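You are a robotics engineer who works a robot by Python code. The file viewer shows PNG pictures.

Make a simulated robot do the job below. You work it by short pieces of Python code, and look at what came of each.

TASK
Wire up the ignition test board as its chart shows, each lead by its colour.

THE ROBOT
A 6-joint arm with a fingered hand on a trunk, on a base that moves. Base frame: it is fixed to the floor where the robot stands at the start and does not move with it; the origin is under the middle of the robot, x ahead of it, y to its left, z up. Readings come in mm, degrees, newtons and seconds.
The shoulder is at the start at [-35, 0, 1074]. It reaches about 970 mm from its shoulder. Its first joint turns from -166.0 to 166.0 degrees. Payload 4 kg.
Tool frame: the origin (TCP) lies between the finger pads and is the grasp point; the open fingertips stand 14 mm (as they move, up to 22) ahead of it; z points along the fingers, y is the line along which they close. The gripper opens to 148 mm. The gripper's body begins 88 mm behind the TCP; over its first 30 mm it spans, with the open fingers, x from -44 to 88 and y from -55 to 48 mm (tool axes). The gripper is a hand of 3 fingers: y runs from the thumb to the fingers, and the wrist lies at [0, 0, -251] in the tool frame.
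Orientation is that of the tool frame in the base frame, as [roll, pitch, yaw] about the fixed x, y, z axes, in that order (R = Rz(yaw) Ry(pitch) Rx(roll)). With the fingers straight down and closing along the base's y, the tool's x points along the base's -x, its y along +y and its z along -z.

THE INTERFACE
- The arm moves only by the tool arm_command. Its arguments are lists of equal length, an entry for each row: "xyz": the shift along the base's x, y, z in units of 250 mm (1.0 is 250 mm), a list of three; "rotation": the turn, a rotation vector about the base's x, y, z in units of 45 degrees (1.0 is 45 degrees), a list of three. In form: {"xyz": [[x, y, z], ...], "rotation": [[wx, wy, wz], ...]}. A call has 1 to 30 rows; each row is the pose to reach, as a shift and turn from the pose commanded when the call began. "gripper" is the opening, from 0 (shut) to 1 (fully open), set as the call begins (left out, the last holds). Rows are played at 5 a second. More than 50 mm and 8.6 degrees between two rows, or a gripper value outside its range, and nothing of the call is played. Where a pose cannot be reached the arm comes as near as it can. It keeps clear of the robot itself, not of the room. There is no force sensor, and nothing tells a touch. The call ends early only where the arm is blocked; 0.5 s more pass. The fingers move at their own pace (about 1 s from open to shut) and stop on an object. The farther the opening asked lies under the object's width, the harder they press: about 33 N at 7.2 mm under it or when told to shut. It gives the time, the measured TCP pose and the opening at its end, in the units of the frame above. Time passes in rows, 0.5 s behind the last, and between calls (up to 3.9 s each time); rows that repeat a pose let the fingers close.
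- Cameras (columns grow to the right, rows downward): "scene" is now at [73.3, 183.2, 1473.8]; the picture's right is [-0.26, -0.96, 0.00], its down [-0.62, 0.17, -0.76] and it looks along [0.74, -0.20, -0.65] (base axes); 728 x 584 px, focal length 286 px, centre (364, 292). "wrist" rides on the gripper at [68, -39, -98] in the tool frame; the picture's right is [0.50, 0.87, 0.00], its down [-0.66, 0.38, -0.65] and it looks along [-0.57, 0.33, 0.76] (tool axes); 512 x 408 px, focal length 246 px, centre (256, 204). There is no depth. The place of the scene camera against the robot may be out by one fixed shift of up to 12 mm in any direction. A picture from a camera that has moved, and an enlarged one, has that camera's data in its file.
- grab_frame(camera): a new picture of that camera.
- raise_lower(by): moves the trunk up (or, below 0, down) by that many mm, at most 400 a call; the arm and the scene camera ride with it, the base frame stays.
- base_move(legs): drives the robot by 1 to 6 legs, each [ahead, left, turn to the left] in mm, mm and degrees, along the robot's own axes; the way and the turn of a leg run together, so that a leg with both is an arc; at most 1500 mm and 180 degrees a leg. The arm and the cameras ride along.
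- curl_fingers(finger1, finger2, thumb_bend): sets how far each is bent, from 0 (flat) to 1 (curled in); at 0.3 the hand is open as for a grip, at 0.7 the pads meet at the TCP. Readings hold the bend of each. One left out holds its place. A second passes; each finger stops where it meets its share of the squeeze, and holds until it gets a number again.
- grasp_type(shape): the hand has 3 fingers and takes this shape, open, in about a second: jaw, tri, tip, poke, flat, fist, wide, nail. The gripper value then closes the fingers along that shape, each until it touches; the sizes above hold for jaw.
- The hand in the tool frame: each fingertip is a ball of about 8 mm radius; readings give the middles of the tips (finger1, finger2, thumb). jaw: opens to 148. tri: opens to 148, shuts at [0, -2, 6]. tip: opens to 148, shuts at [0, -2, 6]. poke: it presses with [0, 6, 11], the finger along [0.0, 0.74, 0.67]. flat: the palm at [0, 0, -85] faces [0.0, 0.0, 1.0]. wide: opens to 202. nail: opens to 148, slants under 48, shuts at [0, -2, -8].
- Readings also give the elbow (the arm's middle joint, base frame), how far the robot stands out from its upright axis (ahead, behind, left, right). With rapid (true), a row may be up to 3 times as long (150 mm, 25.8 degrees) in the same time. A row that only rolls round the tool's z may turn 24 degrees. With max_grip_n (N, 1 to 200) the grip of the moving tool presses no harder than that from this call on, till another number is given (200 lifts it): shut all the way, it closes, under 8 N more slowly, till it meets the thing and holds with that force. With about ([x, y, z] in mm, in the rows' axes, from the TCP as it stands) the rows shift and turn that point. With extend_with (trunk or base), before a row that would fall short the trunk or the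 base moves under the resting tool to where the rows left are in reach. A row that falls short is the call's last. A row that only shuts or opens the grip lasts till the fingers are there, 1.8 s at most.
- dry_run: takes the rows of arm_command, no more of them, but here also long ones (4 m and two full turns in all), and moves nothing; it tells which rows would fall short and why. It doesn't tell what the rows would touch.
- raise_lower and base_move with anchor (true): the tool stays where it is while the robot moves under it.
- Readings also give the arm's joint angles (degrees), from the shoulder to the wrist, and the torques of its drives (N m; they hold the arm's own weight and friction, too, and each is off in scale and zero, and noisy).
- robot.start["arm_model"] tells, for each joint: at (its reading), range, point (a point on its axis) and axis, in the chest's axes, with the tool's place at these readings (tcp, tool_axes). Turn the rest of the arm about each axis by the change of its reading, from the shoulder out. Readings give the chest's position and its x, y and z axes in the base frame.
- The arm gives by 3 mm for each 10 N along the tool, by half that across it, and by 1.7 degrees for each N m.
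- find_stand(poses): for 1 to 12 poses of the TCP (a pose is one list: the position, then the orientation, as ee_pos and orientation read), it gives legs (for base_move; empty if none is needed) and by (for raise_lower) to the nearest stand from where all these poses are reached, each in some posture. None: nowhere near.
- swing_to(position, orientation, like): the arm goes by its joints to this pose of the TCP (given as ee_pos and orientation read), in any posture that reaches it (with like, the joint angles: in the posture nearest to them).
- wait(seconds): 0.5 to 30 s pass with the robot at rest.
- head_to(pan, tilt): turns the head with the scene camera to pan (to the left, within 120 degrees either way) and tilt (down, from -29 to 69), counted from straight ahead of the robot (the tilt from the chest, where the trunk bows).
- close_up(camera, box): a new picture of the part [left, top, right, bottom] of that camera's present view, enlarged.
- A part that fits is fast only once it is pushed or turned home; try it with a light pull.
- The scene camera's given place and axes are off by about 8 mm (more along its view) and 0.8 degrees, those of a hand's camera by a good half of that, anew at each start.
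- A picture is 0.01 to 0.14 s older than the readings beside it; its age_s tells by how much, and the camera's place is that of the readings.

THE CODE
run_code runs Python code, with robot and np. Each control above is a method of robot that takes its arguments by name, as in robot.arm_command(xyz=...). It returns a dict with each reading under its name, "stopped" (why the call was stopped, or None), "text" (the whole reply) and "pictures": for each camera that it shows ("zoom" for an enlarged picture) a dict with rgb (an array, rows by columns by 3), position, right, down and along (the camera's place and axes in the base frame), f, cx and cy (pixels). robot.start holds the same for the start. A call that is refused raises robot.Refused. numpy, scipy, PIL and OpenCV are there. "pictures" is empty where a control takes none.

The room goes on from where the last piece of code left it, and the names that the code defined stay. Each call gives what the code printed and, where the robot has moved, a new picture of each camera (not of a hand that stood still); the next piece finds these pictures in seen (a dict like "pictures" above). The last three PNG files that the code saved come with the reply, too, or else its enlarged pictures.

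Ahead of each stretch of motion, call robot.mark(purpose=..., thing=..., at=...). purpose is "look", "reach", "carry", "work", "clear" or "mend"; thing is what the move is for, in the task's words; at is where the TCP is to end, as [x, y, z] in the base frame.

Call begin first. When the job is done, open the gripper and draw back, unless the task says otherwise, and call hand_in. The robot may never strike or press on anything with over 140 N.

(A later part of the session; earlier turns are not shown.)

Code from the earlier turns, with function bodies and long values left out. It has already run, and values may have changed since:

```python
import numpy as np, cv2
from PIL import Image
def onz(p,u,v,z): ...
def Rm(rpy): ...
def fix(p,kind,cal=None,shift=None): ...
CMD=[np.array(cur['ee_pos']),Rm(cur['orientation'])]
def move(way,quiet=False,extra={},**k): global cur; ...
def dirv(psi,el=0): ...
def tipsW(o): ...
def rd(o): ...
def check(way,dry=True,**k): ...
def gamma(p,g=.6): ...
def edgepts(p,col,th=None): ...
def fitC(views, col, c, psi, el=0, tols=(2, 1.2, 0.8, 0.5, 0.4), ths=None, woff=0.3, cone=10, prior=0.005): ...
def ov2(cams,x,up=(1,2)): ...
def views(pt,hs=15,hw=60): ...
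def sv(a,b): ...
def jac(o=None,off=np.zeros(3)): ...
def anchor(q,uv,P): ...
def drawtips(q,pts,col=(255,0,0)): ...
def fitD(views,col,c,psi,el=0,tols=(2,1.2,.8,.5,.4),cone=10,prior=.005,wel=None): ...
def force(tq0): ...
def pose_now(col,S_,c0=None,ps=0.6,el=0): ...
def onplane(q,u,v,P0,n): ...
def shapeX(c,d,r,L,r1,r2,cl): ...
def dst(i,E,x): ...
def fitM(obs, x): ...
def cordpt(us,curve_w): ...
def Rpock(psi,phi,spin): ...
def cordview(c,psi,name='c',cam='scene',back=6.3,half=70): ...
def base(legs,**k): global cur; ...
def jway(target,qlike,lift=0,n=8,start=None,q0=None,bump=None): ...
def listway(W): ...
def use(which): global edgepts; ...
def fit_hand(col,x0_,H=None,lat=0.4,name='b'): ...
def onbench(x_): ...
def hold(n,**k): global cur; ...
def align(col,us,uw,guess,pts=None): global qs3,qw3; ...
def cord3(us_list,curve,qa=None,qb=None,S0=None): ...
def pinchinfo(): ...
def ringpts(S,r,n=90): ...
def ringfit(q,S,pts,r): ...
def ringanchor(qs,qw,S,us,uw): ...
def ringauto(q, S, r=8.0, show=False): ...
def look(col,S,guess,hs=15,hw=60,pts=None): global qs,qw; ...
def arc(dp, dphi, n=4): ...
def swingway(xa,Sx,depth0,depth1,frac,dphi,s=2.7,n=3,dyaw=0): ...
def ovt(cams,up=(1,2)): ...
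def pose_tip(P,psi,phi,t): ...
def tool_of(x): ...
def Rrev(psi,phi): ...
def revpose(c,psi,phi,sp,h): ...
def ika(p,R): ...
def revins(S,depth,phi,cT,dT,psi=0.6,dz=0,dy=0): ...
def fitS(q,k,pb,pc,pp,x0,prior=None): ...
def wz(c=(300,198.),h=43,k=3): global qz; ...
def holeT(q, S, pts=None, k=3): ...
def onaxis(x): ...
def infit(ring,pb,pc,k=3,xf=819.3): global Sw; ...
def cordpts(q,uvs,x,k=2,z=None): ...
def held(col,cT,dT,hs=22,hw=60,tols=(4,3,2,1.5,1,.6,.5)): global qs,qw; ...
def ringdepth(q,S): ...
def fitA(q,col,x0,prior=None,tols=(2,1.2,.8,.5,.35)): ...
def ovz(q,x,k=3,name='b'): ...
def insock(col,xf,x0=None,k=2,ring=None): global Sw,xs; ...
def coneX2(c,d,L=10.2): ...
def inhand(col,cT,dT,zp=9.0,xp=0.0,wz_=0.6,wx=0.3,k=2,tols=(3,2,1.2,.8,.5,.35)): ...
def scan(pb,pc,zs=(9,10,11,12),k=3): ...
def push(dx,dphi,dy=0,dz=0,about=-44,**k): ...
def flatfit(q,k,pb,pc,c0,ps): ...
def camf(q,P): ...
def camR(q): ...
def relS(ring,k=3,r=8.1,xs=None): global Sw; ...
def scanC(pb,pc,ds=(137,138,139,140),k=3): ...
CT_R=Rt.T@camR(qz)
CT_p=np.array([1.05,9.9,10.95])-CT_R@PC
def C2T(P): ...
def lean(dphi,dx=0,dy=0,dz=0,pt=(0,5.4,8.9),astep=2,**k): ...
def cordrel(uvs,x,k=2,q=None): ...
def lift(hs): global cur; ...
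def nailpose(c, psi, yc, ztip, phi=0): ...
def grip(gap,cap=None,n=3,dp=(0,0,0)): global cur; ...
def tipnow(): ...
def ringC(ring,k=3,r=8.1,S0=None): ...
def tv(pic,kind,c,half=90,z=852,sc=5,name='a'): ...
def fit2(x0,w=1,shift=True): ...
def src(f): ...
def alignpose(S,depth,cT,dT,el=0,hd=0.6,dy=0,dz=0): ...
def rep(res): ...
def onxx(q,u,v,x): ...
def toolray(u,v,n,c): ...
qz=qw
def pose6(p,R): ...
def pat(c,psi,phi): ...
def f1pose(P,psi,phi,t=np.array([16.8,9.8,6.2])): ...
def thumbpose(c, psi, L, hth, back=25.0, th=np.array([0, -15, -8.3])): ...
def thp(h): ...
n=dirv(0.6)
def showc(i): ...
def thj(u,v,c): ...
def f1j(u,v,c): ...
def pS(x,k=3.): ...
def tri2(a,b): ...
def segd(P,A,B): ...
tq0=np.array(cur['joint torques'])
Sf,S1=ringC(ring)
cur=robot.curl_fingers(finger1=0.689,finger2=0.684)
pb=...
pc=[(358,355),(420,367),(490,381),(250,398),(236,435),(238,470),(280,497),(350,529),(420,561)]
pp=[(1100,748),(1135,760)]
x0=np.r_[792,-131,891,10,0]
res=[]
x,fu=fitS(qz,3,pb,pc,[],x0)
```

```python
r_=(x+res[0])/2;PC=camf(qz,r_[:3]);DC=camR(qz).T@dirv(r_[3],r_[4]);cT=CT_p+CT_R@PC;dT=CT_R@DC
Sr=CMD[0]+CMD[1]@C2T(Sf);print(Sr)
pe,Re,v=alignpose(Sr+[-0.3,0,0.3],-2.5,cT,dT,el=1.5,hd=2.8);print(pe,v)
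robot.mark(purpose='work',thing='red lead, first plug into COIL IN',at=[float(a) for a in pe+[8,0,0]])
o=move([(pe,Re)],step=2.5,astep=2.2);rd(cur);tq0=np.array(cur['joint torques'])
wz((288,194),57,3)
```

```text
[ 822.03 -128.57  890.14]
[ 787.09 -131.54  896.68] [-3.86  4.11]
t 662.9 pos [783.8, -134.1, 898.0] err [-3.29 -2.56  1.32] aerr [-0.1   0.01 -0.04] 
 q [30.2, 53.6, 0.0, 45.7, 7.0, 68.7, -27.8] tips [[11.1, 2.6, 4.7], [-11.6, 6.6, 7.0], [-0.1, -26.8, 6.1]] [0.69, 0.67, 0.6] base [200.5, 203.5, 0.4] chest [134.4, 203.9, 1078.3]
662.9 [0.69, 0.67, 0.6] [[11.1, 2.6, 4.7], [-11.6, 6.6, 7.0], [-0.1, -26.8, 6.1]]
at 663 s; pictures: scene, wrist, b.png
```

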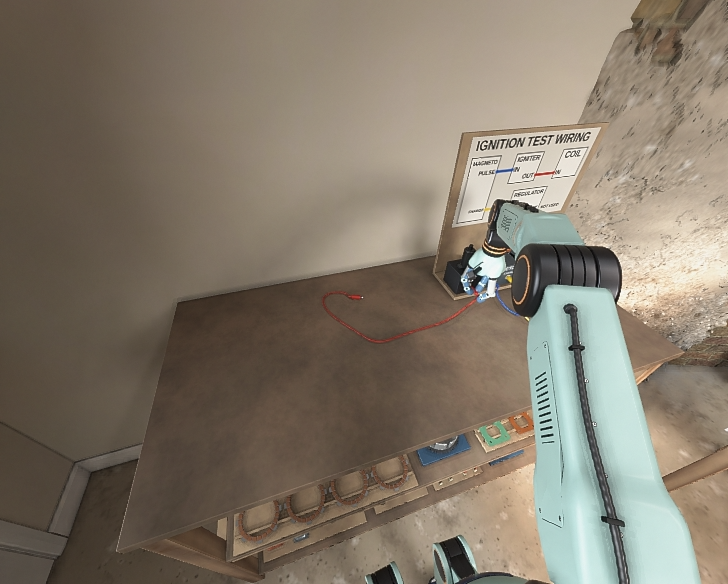

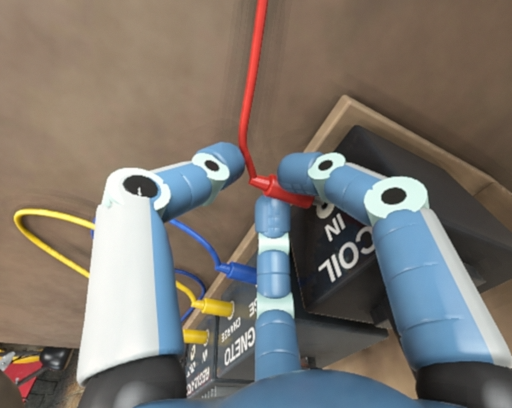

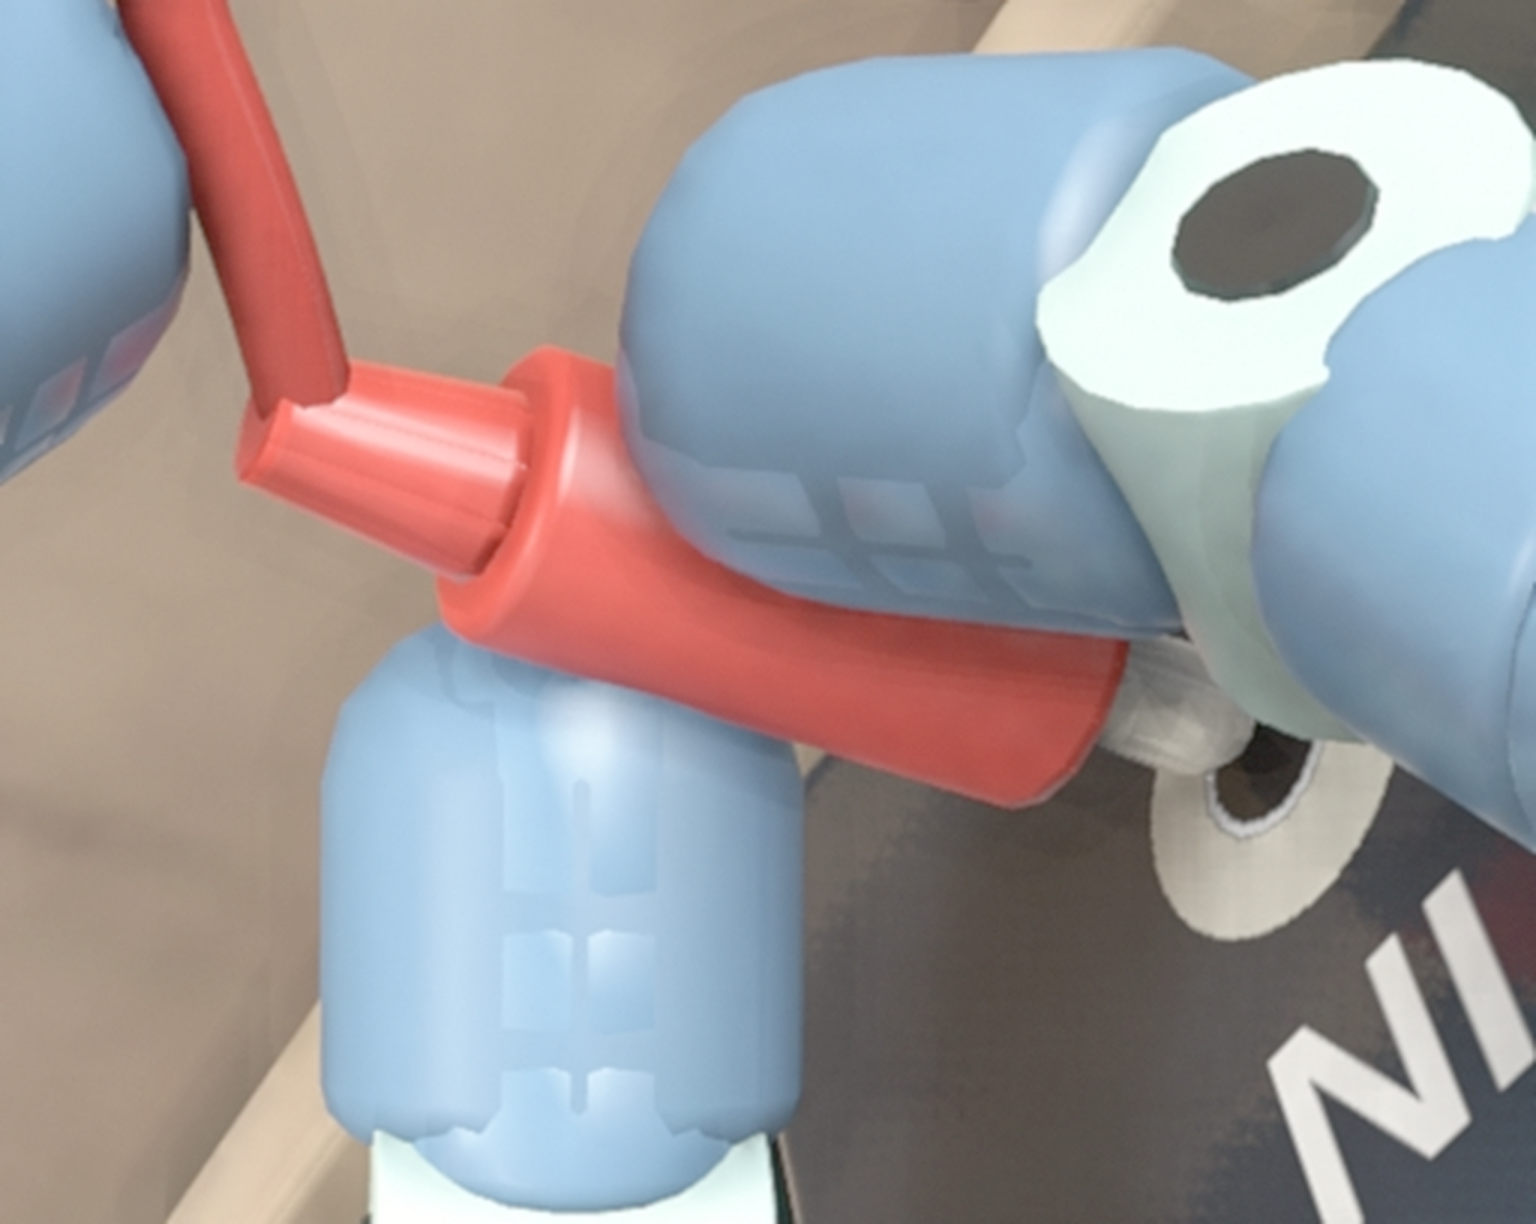

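```python
ring=[(1155,778),(1150,825),(1158,872),(1182,917),(1225,941),(1275,930),(1320,893),(1358,843),(1383,792),(1391,768)]
Sw=np.array([817.9,-130.6,891.6]);Sf,S1=ringC(ring)
c_,d_,t_=tipnow();print('tip',t_,t_-Sf,t_-S1,'pred S cam',camf(qz,np.array(cur['ee_pos'])+Rm(cur['orientation'])@(CMD[1].T@(Sr-CMD[0]))))
print('S CMD',CMD[0]+CMD[1]@C2T(Sf),CMD[0]+CMD[1]@C2T(S1),'tip CMD',CMD[0]+CMD[1]@(cT+22.2*dT))
```

```text
ring free [ 817.11 -131.1   891.11] 0.35 cam [ 40.01   0.47 142.24] | on old depth [ 817.03 -130.99  891.13] cam [ 39.98   0.39 142.13]
tip [ 815.37 -130.92  890.64] [-1.74  0.18 -0.47] [-1.65  0.07 -0.49] pred S cam [ 41.45   1.24 142.59]
S CMD [ 820.97 -128.78  890.91] [ 820.88 -128.67  890.93] tip CMD [ 819.23 -128.6   890.44]
at 663 s; pictures: none, as the robot has not moved
```

```python
pA=CMD[0]+[0,0.1,0.7];R=CMD[1].copy()
o=move([(pA+0.8*n,R),(pA+4.6*n,R)],step=1.4);print('F',force(tq0));rd(cur)
wz((288,194),57,3)
```

```text
t 664.4 pos [787.2, -133.1, 896.8] err [-4.49 -1.71 -0.58] aerr [-0.11 -0.18  0.36] 
 q [30.0, 54.1, 0.0, 44.6, 7.1, 69.1, -28.1] tips [[10.2, 8.7, 9.2], [-8.5, 4.9, 5.4], [-0.1, -26.8, 6.1]] [0.66, 0.69, 0.6] base [200.4, 203.6, 0.4] chest [134.6, 204.1, 1078.5]
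F [ 5.7 -1.7  1.6]
664.4 [0.66, 0.69, 0.6] [[10.2, 8.7, 9.2], [-8.5, 4.9, 5.4], [-0.1, -26.8, 6.1]]
at 665 s; pictures: scene, wrist, b.png
```

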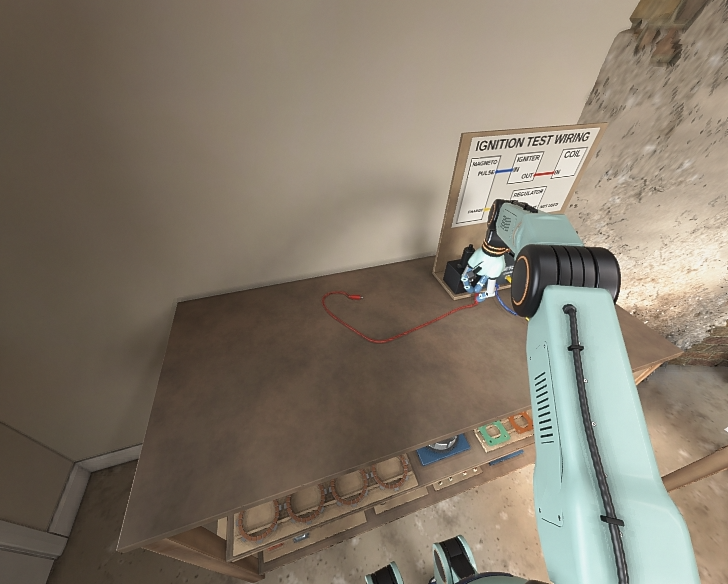

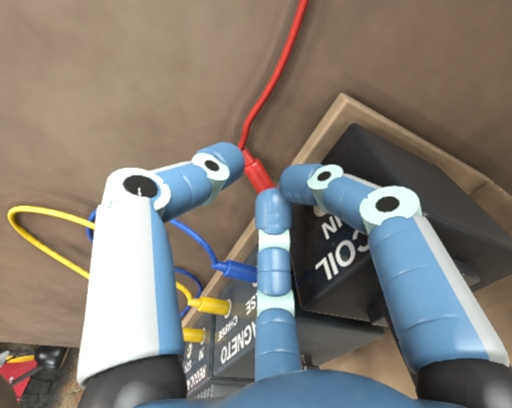

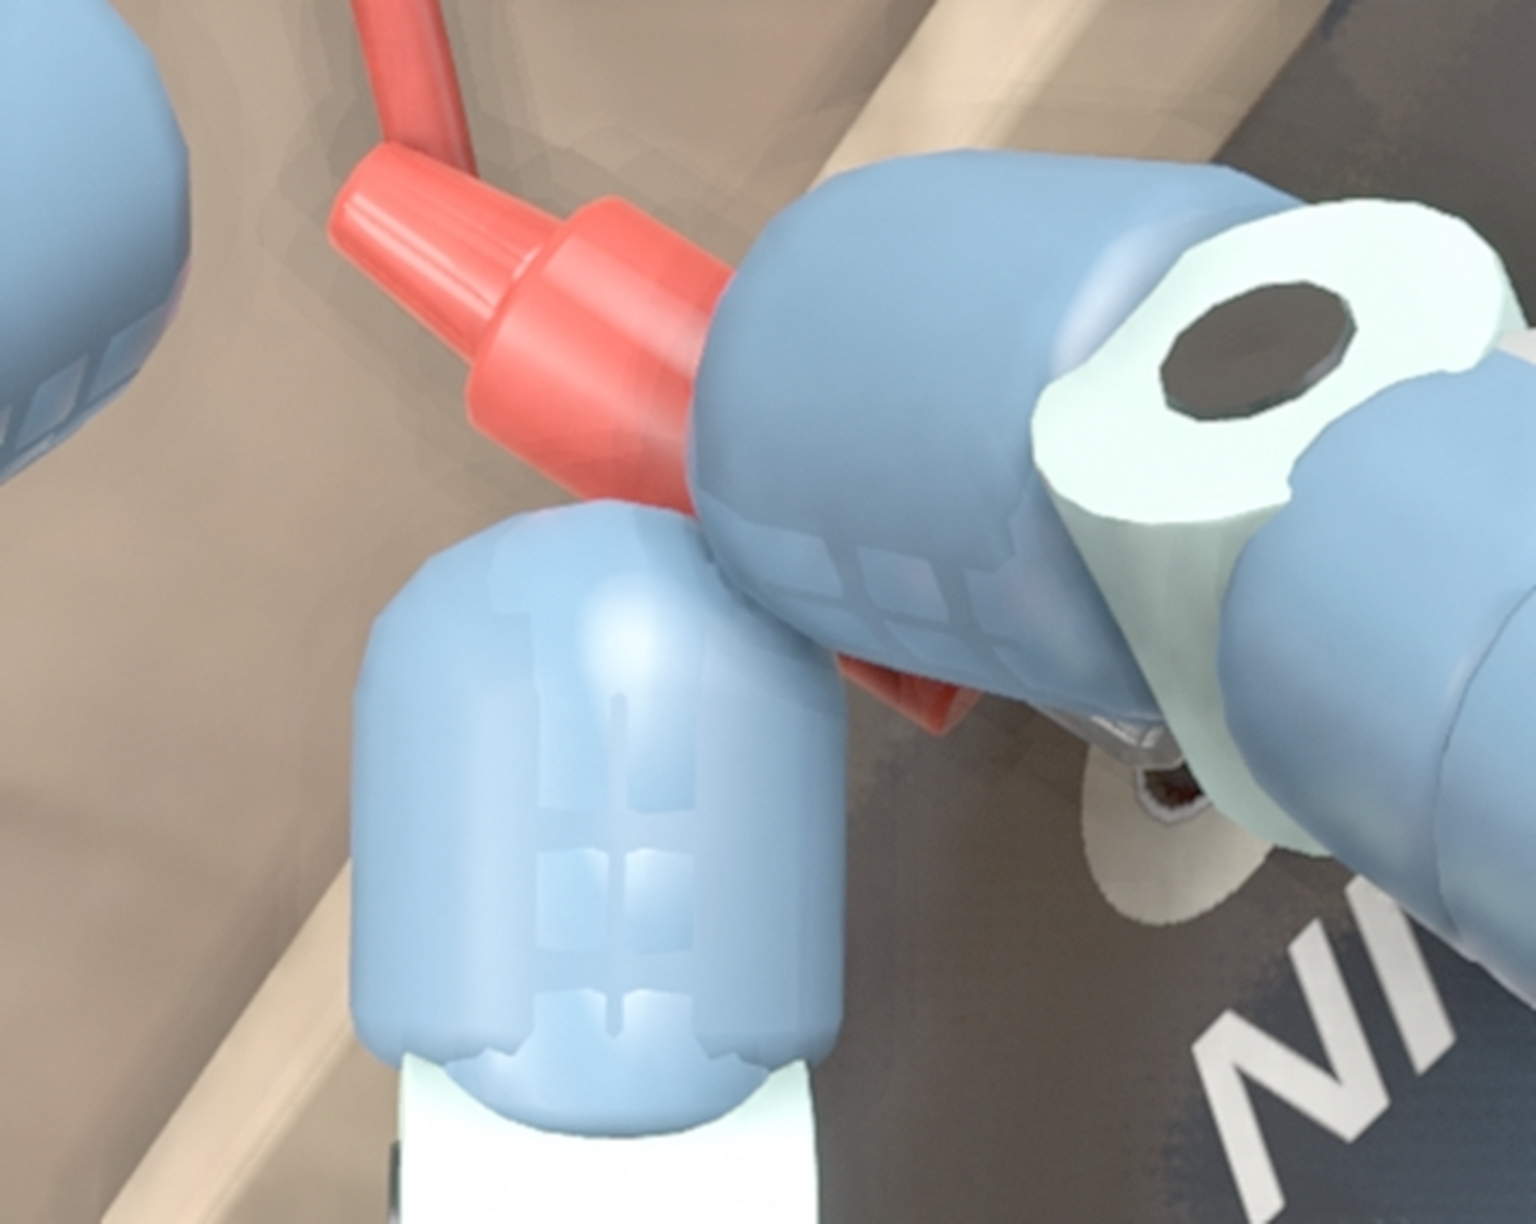

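```python
wz((282,190),60,3)
qs,_=views(np.array([800,-130,885.]),hs=20);Image.fromarray(gamma(qs)).resize((1092,876),Image.LANCZOS).save('a.png')
```

```text
at 665 s; pictures: b.png, a.png
```

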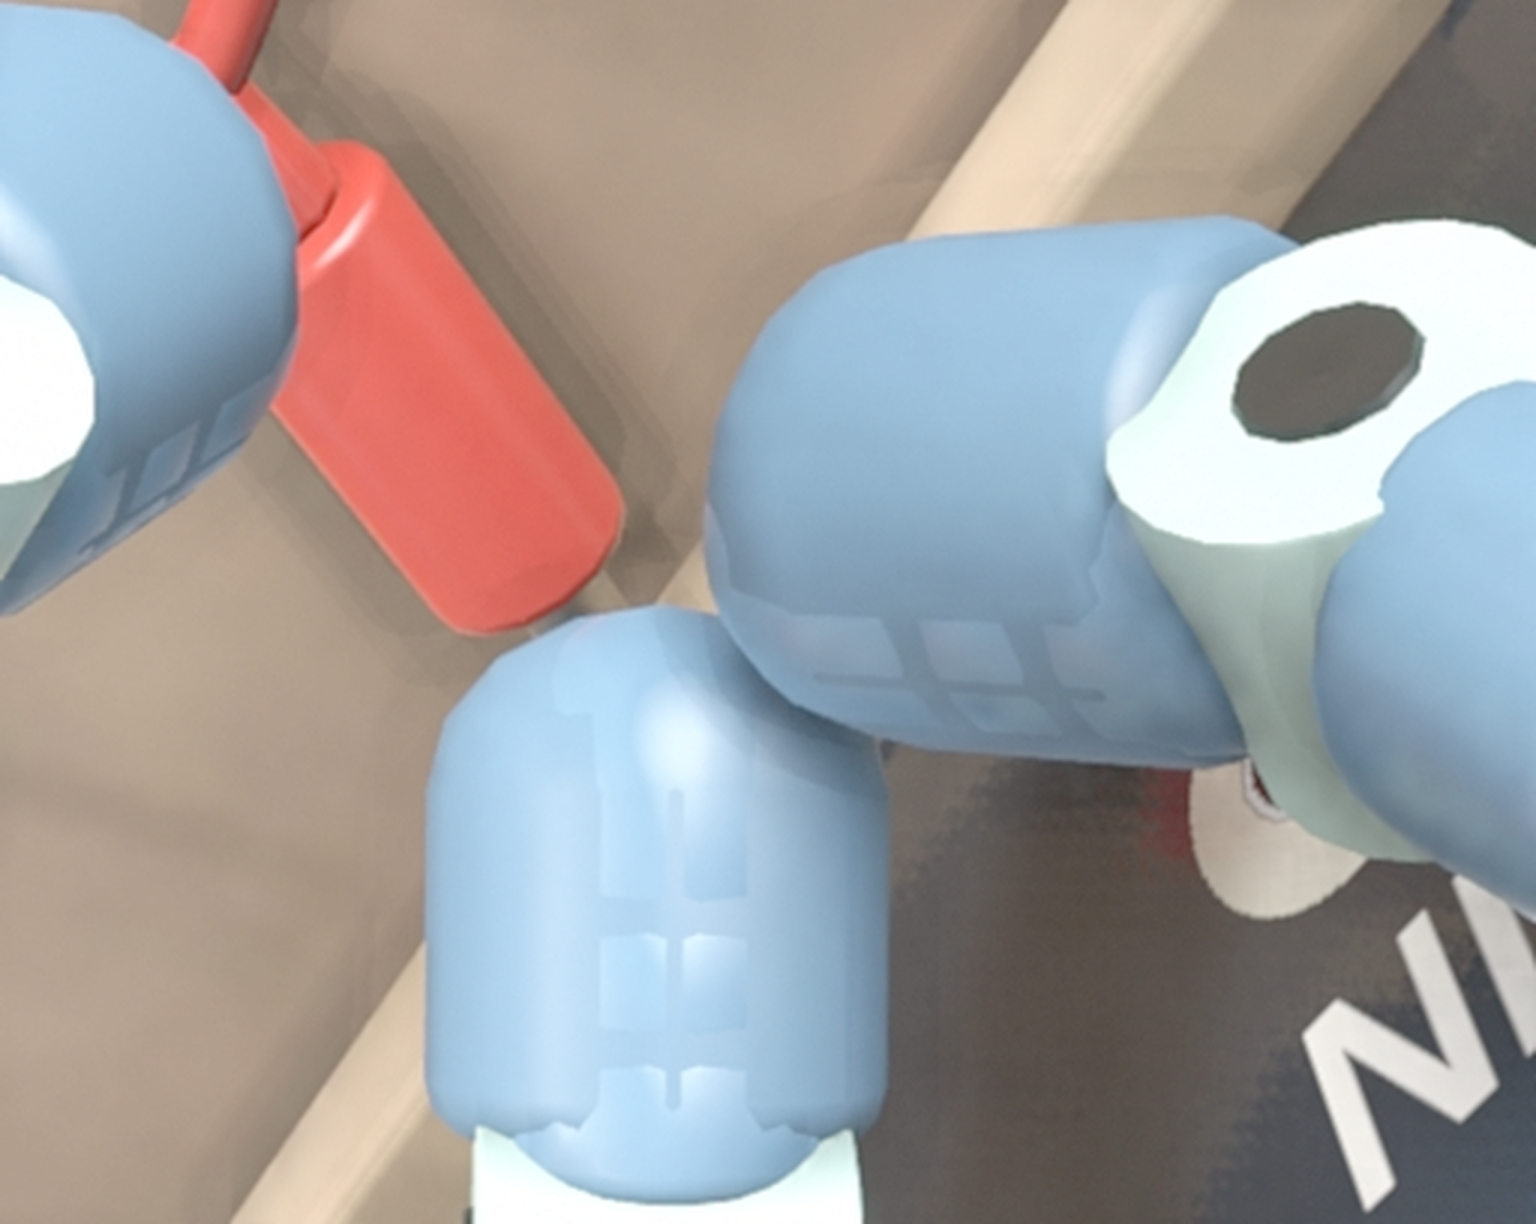

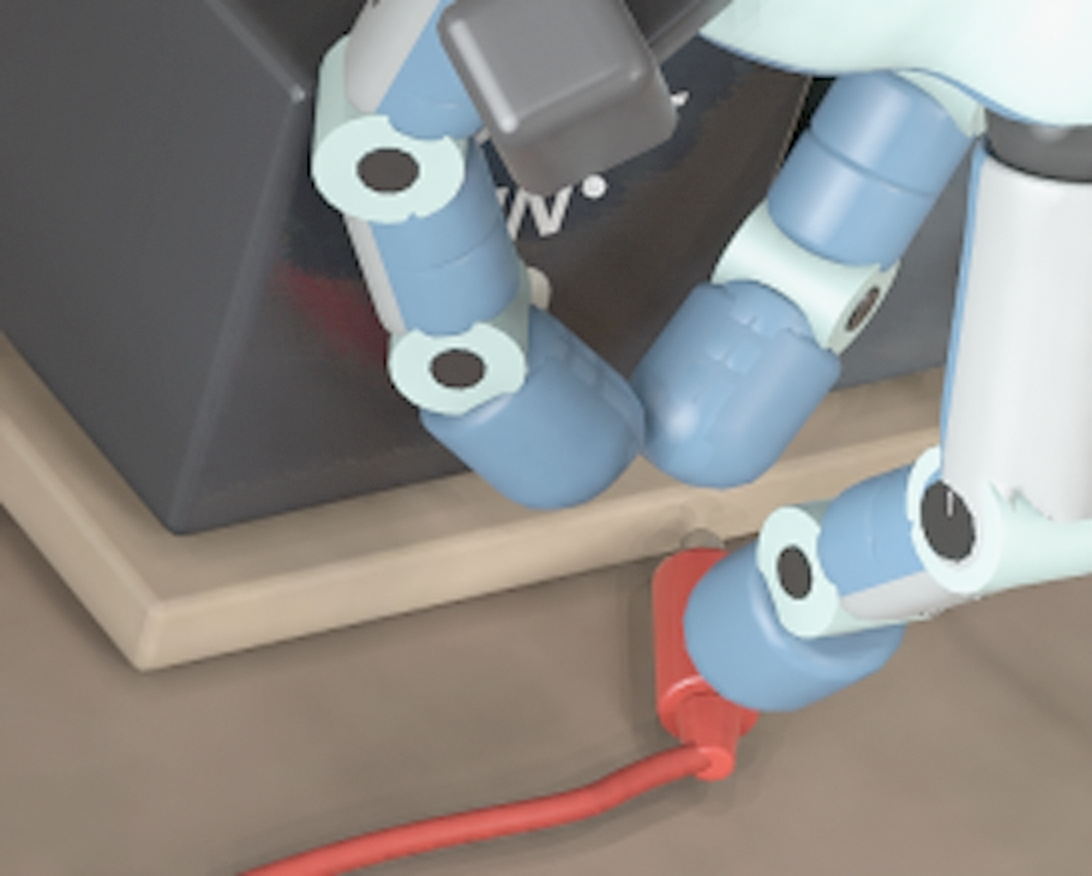

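```python
pb=[(325,145),(352,141),(378,152),(420,212),(480,298),(550,398),(615,488),(625,515),(612,552),(575,594),(525,626),(485,635),(455,628),(420,588),(360,513),(300,440),(278,412)]
pc=[(255,84),(290,119),(315,144)]
rB=flatfit(qz,3,pb,pc,np.array([786,-136.]),-18)
x,fu=fitS(qz,3,pb,pc,[],rB);print('free',x,np.sqrt((fu**2).mean()))
print('tip',rB[:3]+22.2*dirv(rB[3]))
# ledge front foot and top edge in this picture
for uv in [(915,228),(1060,5),(235,1215),(420,945)]: print('foot',onz(qz,uv[0]/3,uv[1]/3,851))
for uv in [(1283,222),(1445,10)]: print('face foot',onz(qz,uv[0]/3,uv[1]/3,863))
```

```text
[ 787.51 -152.14  855.94  -46.4    -4.6 ] 1.35
plug in tool [-18.91  -1.6   40.88] [-0.68  0.72  0.14] tip above bench 4.506358935682101
free [ 786.51 -153.41  854.07  -30.74    5.02] 0.06778796659961113
tip [ 802.82 -168.21  855.94]
foot [ 807.37 -134.43  851.  ]
foot [ 806.86 -120.1   851.  ]
foot [ 808.03 -223.14  851.  ]
foot [ 807.75 -193.85  851.  ]
face foot [ 817.68 -120.8   863.  ]
face foot [ 817.48 -108.11  863.  ]
at 665 s; pictures: none, as the robot has not moved
```

```python
for zc in (855.5,856.5,857.2):
    x2,fu=fitS(qz,3,pb,pc,[],x,prior=lambda y:[(y[2]-zc)*1.5]);print(x2,np.sqrt((fu**2).mean()).round(3),'tip',x2[:3]+22.2*dirv(x2[3],x2[4]))
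fw=fix(robot.grab_frame(camera='wrist')['pictures']['wrist'],'wrist')
print('scene cone end',onz(qs,714/1.5,763/1.5,857),'pin',onz(qs,703/1.5,538/1.5,857),'cord',onz(qs,570/1.5,808/1.5,853),onz(qs,250/1.5,875/1.5,853),'ledge foot',onz(qs,150/1.5,668/1.5,851),onz(qs,620/1.5,558/1.5,851))
```

```text
[ 785.99 -152.55  855.49  -31.57    2.08] 0.075 tip [ 804.89 -164.17  856.3 ]
[ 785.63 -151.95  856.48  -32.1     0.26] 0.092 tip [ 804.44 -163.74  856.58]
[ 785.38 -151.53  857.18  -32.44   -0.93] 0.105 tip [ 804.11 -163.44  856.82]
scene cone end [ 764.81 -140.17  857.  ] pin [ 802.56 -163.64  857.  ] cord [ 766.16 -121.15  853.  ] [767.12 -75.46 853.  ] ledge foot [806.4  -84.72 851.  ] [ 807.58 -156.11  851.  ]
at 665 s; pictures: none, as the robot has not moved
```

```python
rB=np.array([785.7,-152.1,856.4,-32.0,0]);ps=-31.5
Pw=rB[:3]+[3.3,1.8,-0.3];R=Rrev(ps,31);th=np.array([1.4,-14.6,-8.3])
p=thp(27)-4*dirv(ps);print(p)
w=[(CMD[0]+[-10,-1,0],Rrev(-6,7)),(p+[0,2,9],Rrev(-22,22)),(p,R)]
check(w,step=7,astep=5,dry=False)
robot.mark(purpose='mend',thing='red lead, first plug: pick it up again',at=[float(a) for a in thp(12.4)])
o=move(w,step=7,astep=5,extra={'gripper':14/148});rd(cur)
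cur=robot.curl_fingers(finger1=0.645,finger2=0.645);rd(cur);print(tipsW(cur)-[0,0,851])
tq0=np.array(cur['joint torques'])
wz((284,184),60,3)
```

```text
[ 778.28 -145.37  877.41]
q min [ 30.  39.  47.   8.  16. -27.   0.] max [32. 53. 86. 15. 67. -6.  0.] end [30. 39. 86. 11. 16. -6.  0.] maxstep 6.849548472932568
t 667.4 pos [776.7, -147.6, 878.1] err [-1.58 -2.23  0.69] aerr [-0. -0.  0.] 
 q [30.2, 38.4, 0.0, 86.6, 11.3, 15.9, -6.7] tips [[13.5, 7.4, -7.9], [-13.3, 7.3, -8.8], [0.2, -15.3, -8.0]] [0.72, 0.71, 0.6] base [200.5, 203.5, 0.4] chest [133.8, 202.6, 1078.1]
667.4 [0.72, 0.71, 0.6] [[13.5, 7.4, -7.9], [-13.3, 7.3, -8.8], [0.2, -15.3, -8.0]]
668.6 [0.64, 0.64, 0.58] [[15.8, 10.4, 6.9], [-16.3, 9.6, 6.3], [-0.1, -14.9, -6.7]]
[[ 795.38 -140.64   26.37]
 [ 777.76 -167.49   26.53]
 [ 762.61 -139.21   25.13]]
at 669 s; pictures: scene, wrist, b.png
```

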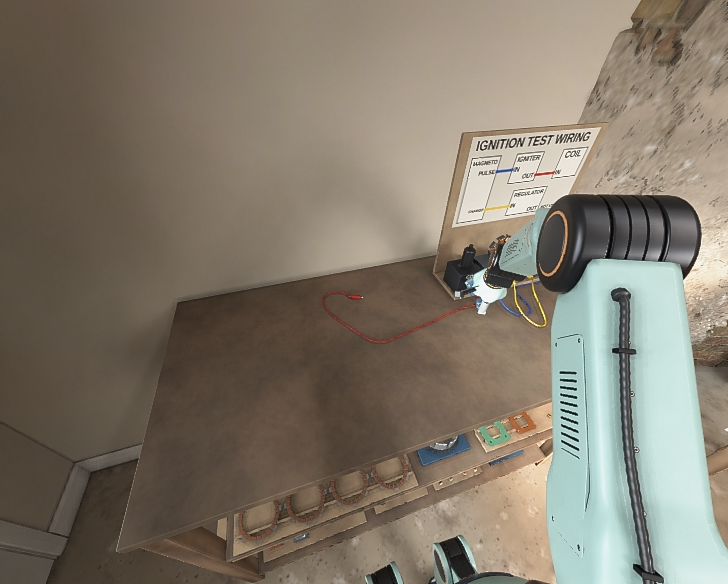

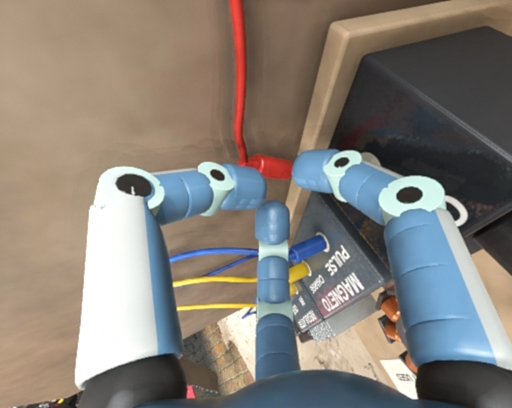

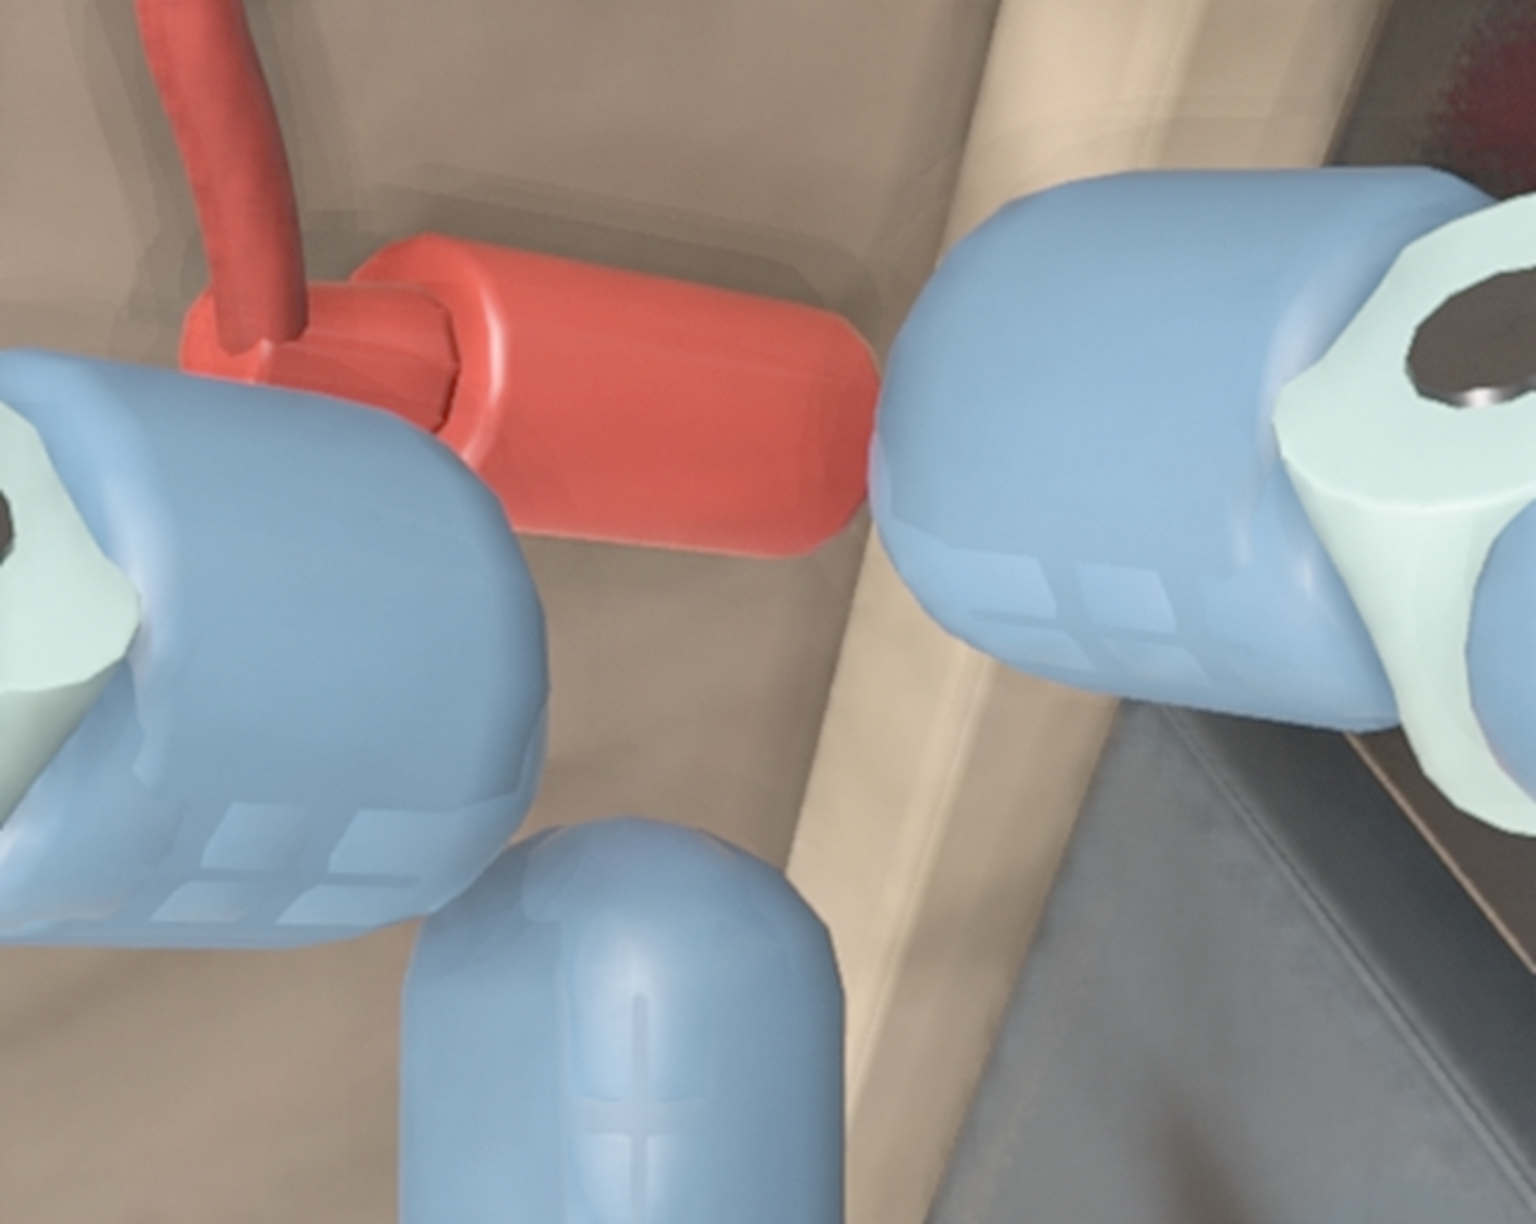

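```python
pb=[(352,278),(385,248),(430,233),(480,242),(580,262),(700,286),(830,312),(862,332),(877,365),(866,500),(845,530),(805,555),(770,557),(680,548),(590,538),(520,530)]
pc=[(315,283),(345,282),(208,290),(186,320),(180,355)]
x0=rB.copy();res=scanC(pb,pc,ds=(149,150,151,152));rep(res)
fw=fix(robot.grab_frame(camera='wrist')['pictures']['wrist'],'wrist')
Image.fromarray(gamma(fw)).resize((1536,1224),Image.LANCZOS).save('a.png')
```

```text
None [-32.44  -0.85] 0.06 cam [  9.25 -21.05 143.73] tool [ 2.62 -1.25 23.16] cone end [  3.02 -20.97  10.93] tip-S [-13.12 -32.76 -33.15]
149 [-30.46   2.42] 0.158 cam [  9.63 -21.84 148.91] tool [ 0.41  0.47 27.6 ] cone end [  0.02 -19.91  16.52] tip-S [-10.67 -35.94 -34.81]
150 [-30.01   3.12] 0.183 cam [  9.71 -21.99 149.9 ] tool [-0.01  0.79 28.45] cone end [ -0.58 -19.71  17.62] tip-S [-10.21 -36.52 -35.1 ]
151 [-29.59   3.79] 0.209 cam [  9.78 -22.14 150.88] tool [-0.43  1.12 29.29] cone end [ -1.17 -19.51  18.71] tip-S [ -9.75 -37.1  -35.39]
152 [-29.15   4.49] 0.235 cam [  9.85 -22.29 151.86] tool [-0.84  1.45 30.14] cone end [ -1.76 -19.31  19.8 ] tip-S [ -9.29 -37.68 -35.68]
[ 786.05 -151.45  858.77] yaw -1.2 pitch down 31.8
[ 788.11 -155.3   855.85] yaw 1.1 pitch down 28.5
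[ 788.5  -156.03  855.3 ] yaw 1.6 pitch down 27.8
[ 788.89 -156.77  854.74] yaw 2.1 pitch down 27.2
[ 789.28 -157.5   854.19] yaw 2.5 pitch down 26.4
at 669 s; pictures: a.png
```

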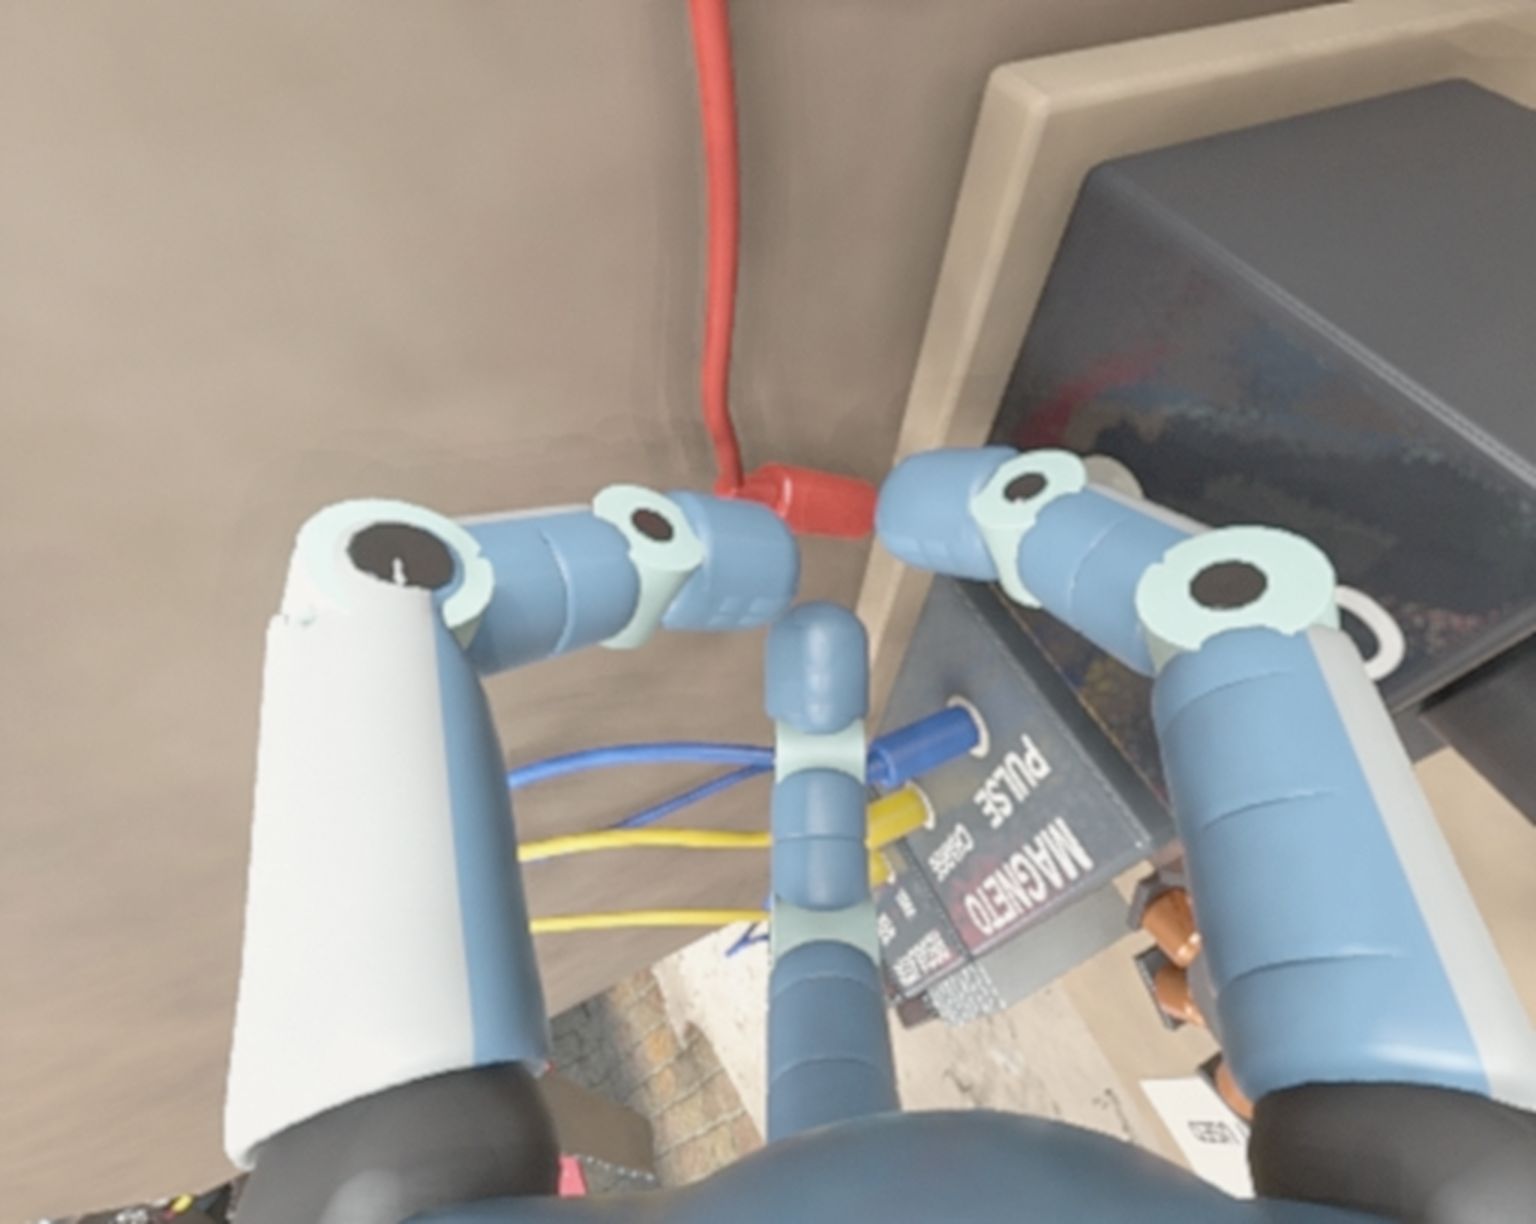

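```python
r_=res[0]*.8+res[1]*.2;xp=r_.copy();cT=C2T(r_[:3]);Pw=CMD[0]+CMD[1]@cT;ps=-32.0;print(cT,Pw)
R=Rrev(ps,32)
o=move([(thp(20),R),(thp(16.5),R)],step=3.5,astep=3,quiet=True);tq0=np.array(cur['joint torques']);print(tipsW(cur)[:,2]-851)
o=move([(thp(13.0),R)],step=1.2);print('F',force(tq0),tipsW(cur)[:,2]-851);rd(cur)
wz((280,194),54,3)
```

```text
[ 2.18 -0.91 24.05] [ 789.31 -149.58  856.33]
[16.47 16.5  15.62]
t 670.7 pos [778.9, -148.0, 863.9] err [-3.13 -1.32 -0.02] aerr [0.14 0.03 0.1 ] 
 q [29.9, 39.8, 0.0, 86.6, 12.0, 13.6, -6.9] tips [[15.8, 10.4, 6.9], [-16.3, 9.6, 6.3], [-0.5, -15.4, -8.2]] [0.64, 0.64, 0.57] base [200.5, 203.5, 0.4] chest [133.8, 202.6, 1078.1]
F [-0.2 -0.  -0.5] [12.57 12.6  11.72]
670.7 [0.64, 0.64, 0.57] [[15.8, 10.4, 6.9], [-16.3, 9.6, 6.3], [-0.5, -15.4, -8.2]]
at 671 s; pictures: scene, wrist, b.png
```

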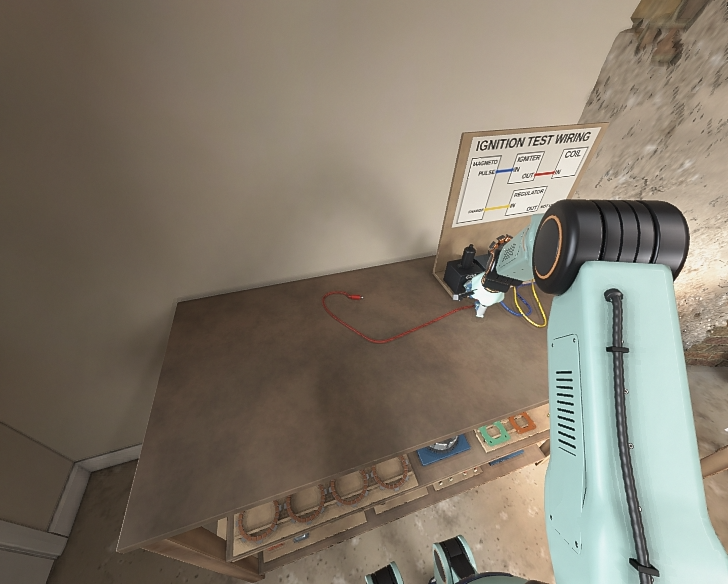

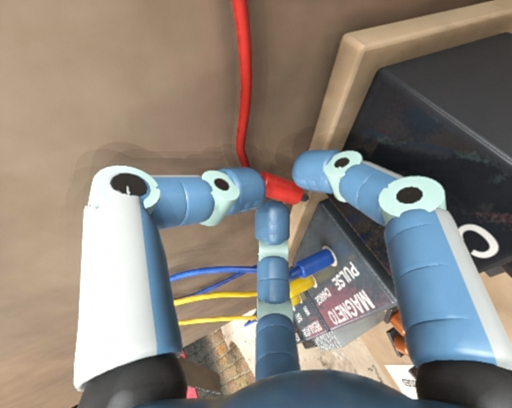

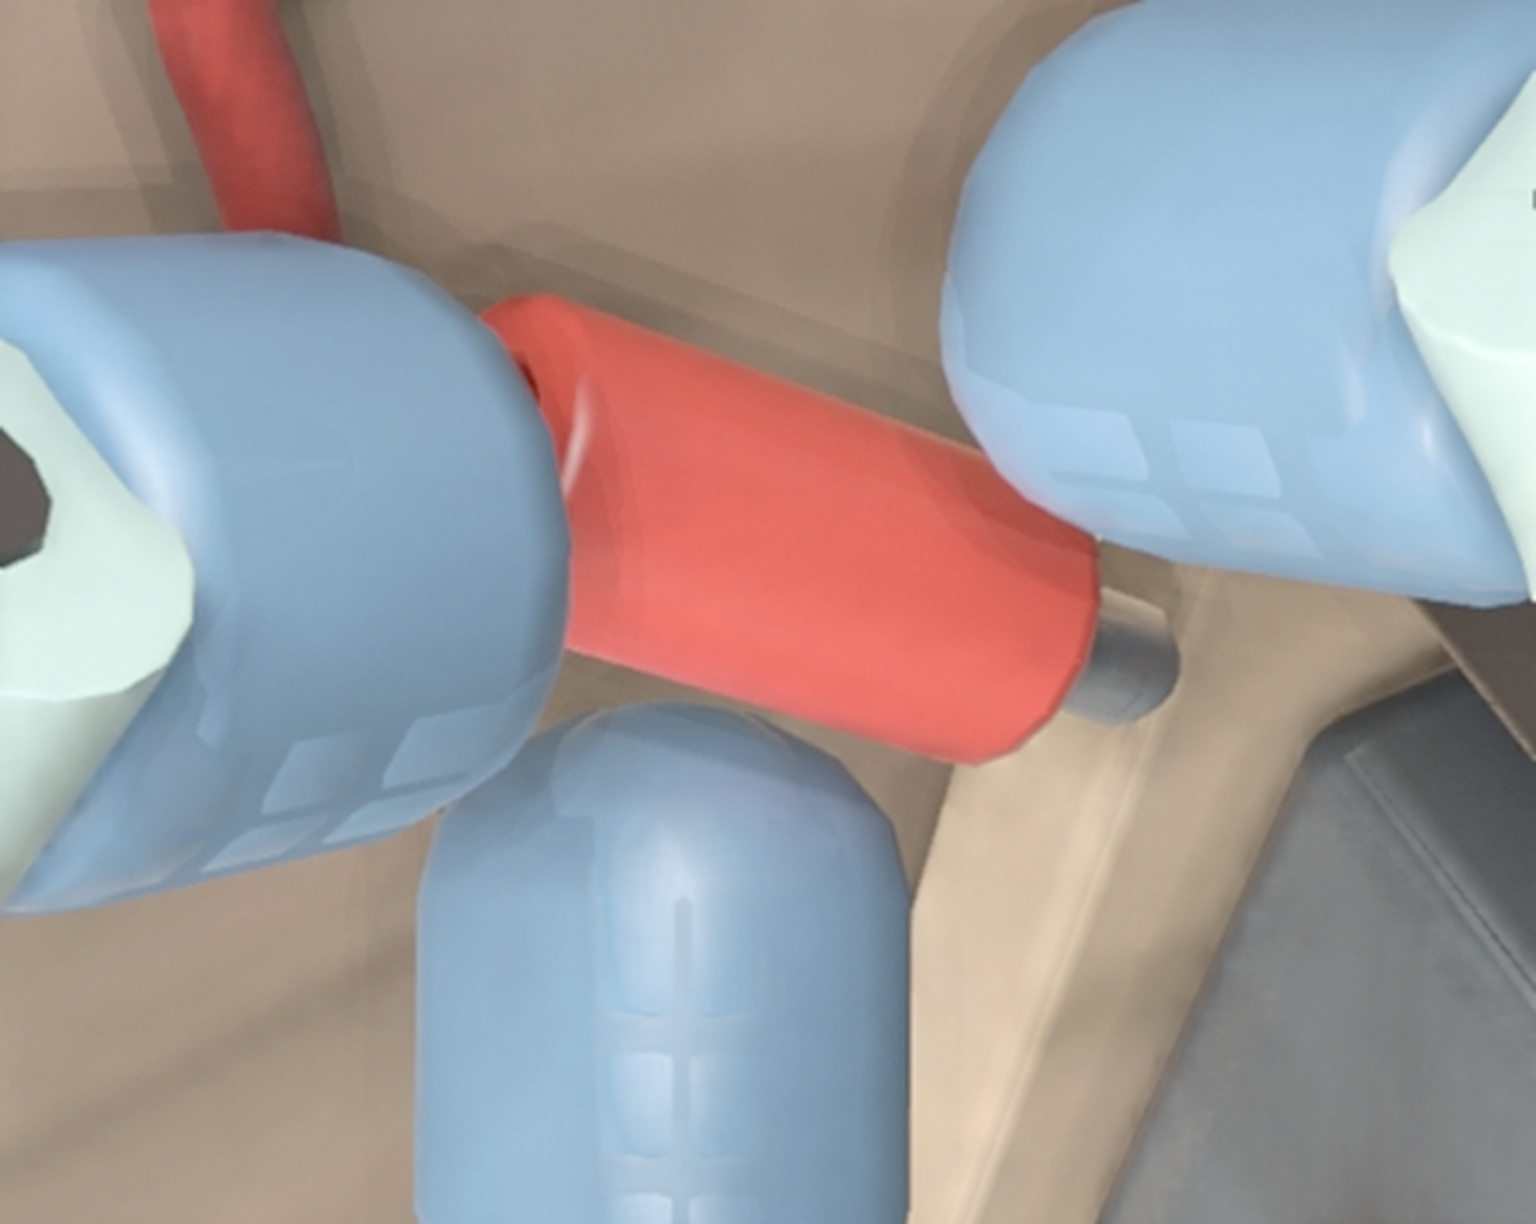

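```python
pb=[(483,314),(512,297),(550,293),(600,314),(700,351),(820,395),(930,435),(975,451),(1098,550),(1098,595),(1086,655),(1058,712),(1015,754),(975,766),(930,759),(850,735),(730,699),(600,660)]
pp=[(1110,588),(1150,603),(1172,630),(1179,665),(1160,705),(1115,726),(1075,716)]
x0=np.r_[xp[:2],860,-32,15]
def fitall(pb,pc,pp,x0,ds=(134,135,136,137)):
    res=[]
    for zz,ppp in ((None,pp),(None,[]))+tuple((d_,[]) for d_ in ds):
        x,fu=fitS(qz,3,pb,pc,ppp,x0,prior=None if zz is None else (lambda x:[camf(qz,x[:3])[2]-zz]));res.append(x);d=dirv(x[3],x[4])
        dT_=CT_R@(camR(qz).T@d);T=C2T(x[:3])
        print(zz,len(ppp),x.round(1),np.sqrt((fu**2).mean()).round(3),'depth',camf(qz,x[:3])[2].round(1),'tool',T.round(1),'yaw',np.degrees(np.arctan2(dT_[0],dT_[1])).round(1),'pitch',np.degrees(np.arcsin(dT_[2])).round(1),'z@y6',(T[2]+(6-T[1])*dT_[2]/dT_[1]).round(1),'tip',(x[:3]+22.2*d).round(1))
    return res
res=fitall(pb,[],pp,x0)
```

```text
None 7 [ 784.7 -149.9  861.   -33.    17.2] 0.256 depth 133.8 tool [1.4 3.2 7.3] yaw -1.1 pitch 14.6 z@y6 8.0 tip [ 802.4 -161.5  867.5]
None 0 [ 785.  -150.6  860.6  -33.6   16.9] 0.043 depth 134.7 tool [1.  3.6 7.9] yaw -1.6 pitch 14.8 z@y6 8.6 tip [ 802.7 -162.3  867. ]
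134 0 [ 784.8 -150.1  860.9  -34.    16.2] 0.046 depth 134.0 tool [1.3 3.4 7.4] yaw -2.1 pitch 15.5 z@y6 8.1 tip [ 802.5 -162.   867.1]
135 0 [ 785.2 -150.8  860.4  -33.3   17.3] 0.043 depth 135.0 tool [0.9 3.8 8.2] yaw -1.4 pitch 14.4 z@y6 8.8 tip [ 802.9 -162.5  867. ]
136 0 [ 785.6 -151.6  859.9  -32.7   18.5] 0.056 depth 136.0 tool [0.4 4.1 9. ] yaw -0.8 pitch 13.2 z@y6 9.4 tip [ 803.3 -163.   867. ]
137 0 [ 785.9 -152.4  859.5  -32.    19.8] 0.079 depth 137.0 tool [-0.   4.5  9.8] yaw -0.1 pitch 12.0 z@y6 10.1 tip [ 803.7 -163.5  867. ]
at 671 s; pictures: none, as the robot has not moved
```

```python
cur=robot.curl_fingers(finger1=0.684,finger2=0.684);rd(cur);print('F',force(tq0),cur['ee_pos'])
robot.mark(purpose='carry',thing='red lead, first plug toward COIL IN',at=[790.,-133.,868.])
lift((1.5,3.5,6,8.5))
wz((286,194),54,3)
```

```text
671.9 [0.68, 0.68, 0.57] [[11.3, 4.7, 5.7], [-10.6, 5.3, 5.6], [-0.5, -15.4, -8.2]]
F [-0.6  0.7 -3.7] [779.9, -149.1, 865.7]
673.2 [0.65, 0.65, 0.57] [[10.8, 11.1, 8.1], [-12.6, 10.1, 8.7], [-0.5, -15.4, -8.2]]
[779.2, -148.6, 873.7] F [ 0.2 -0.1 -0.3]
[[ 796.54 -146.67   23.11]
 [ 783.73 -166.25   22.03]
 [ 764.16 -139.82   22.92]]
at 673 s; pictures: scene, wrist, b.png
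```

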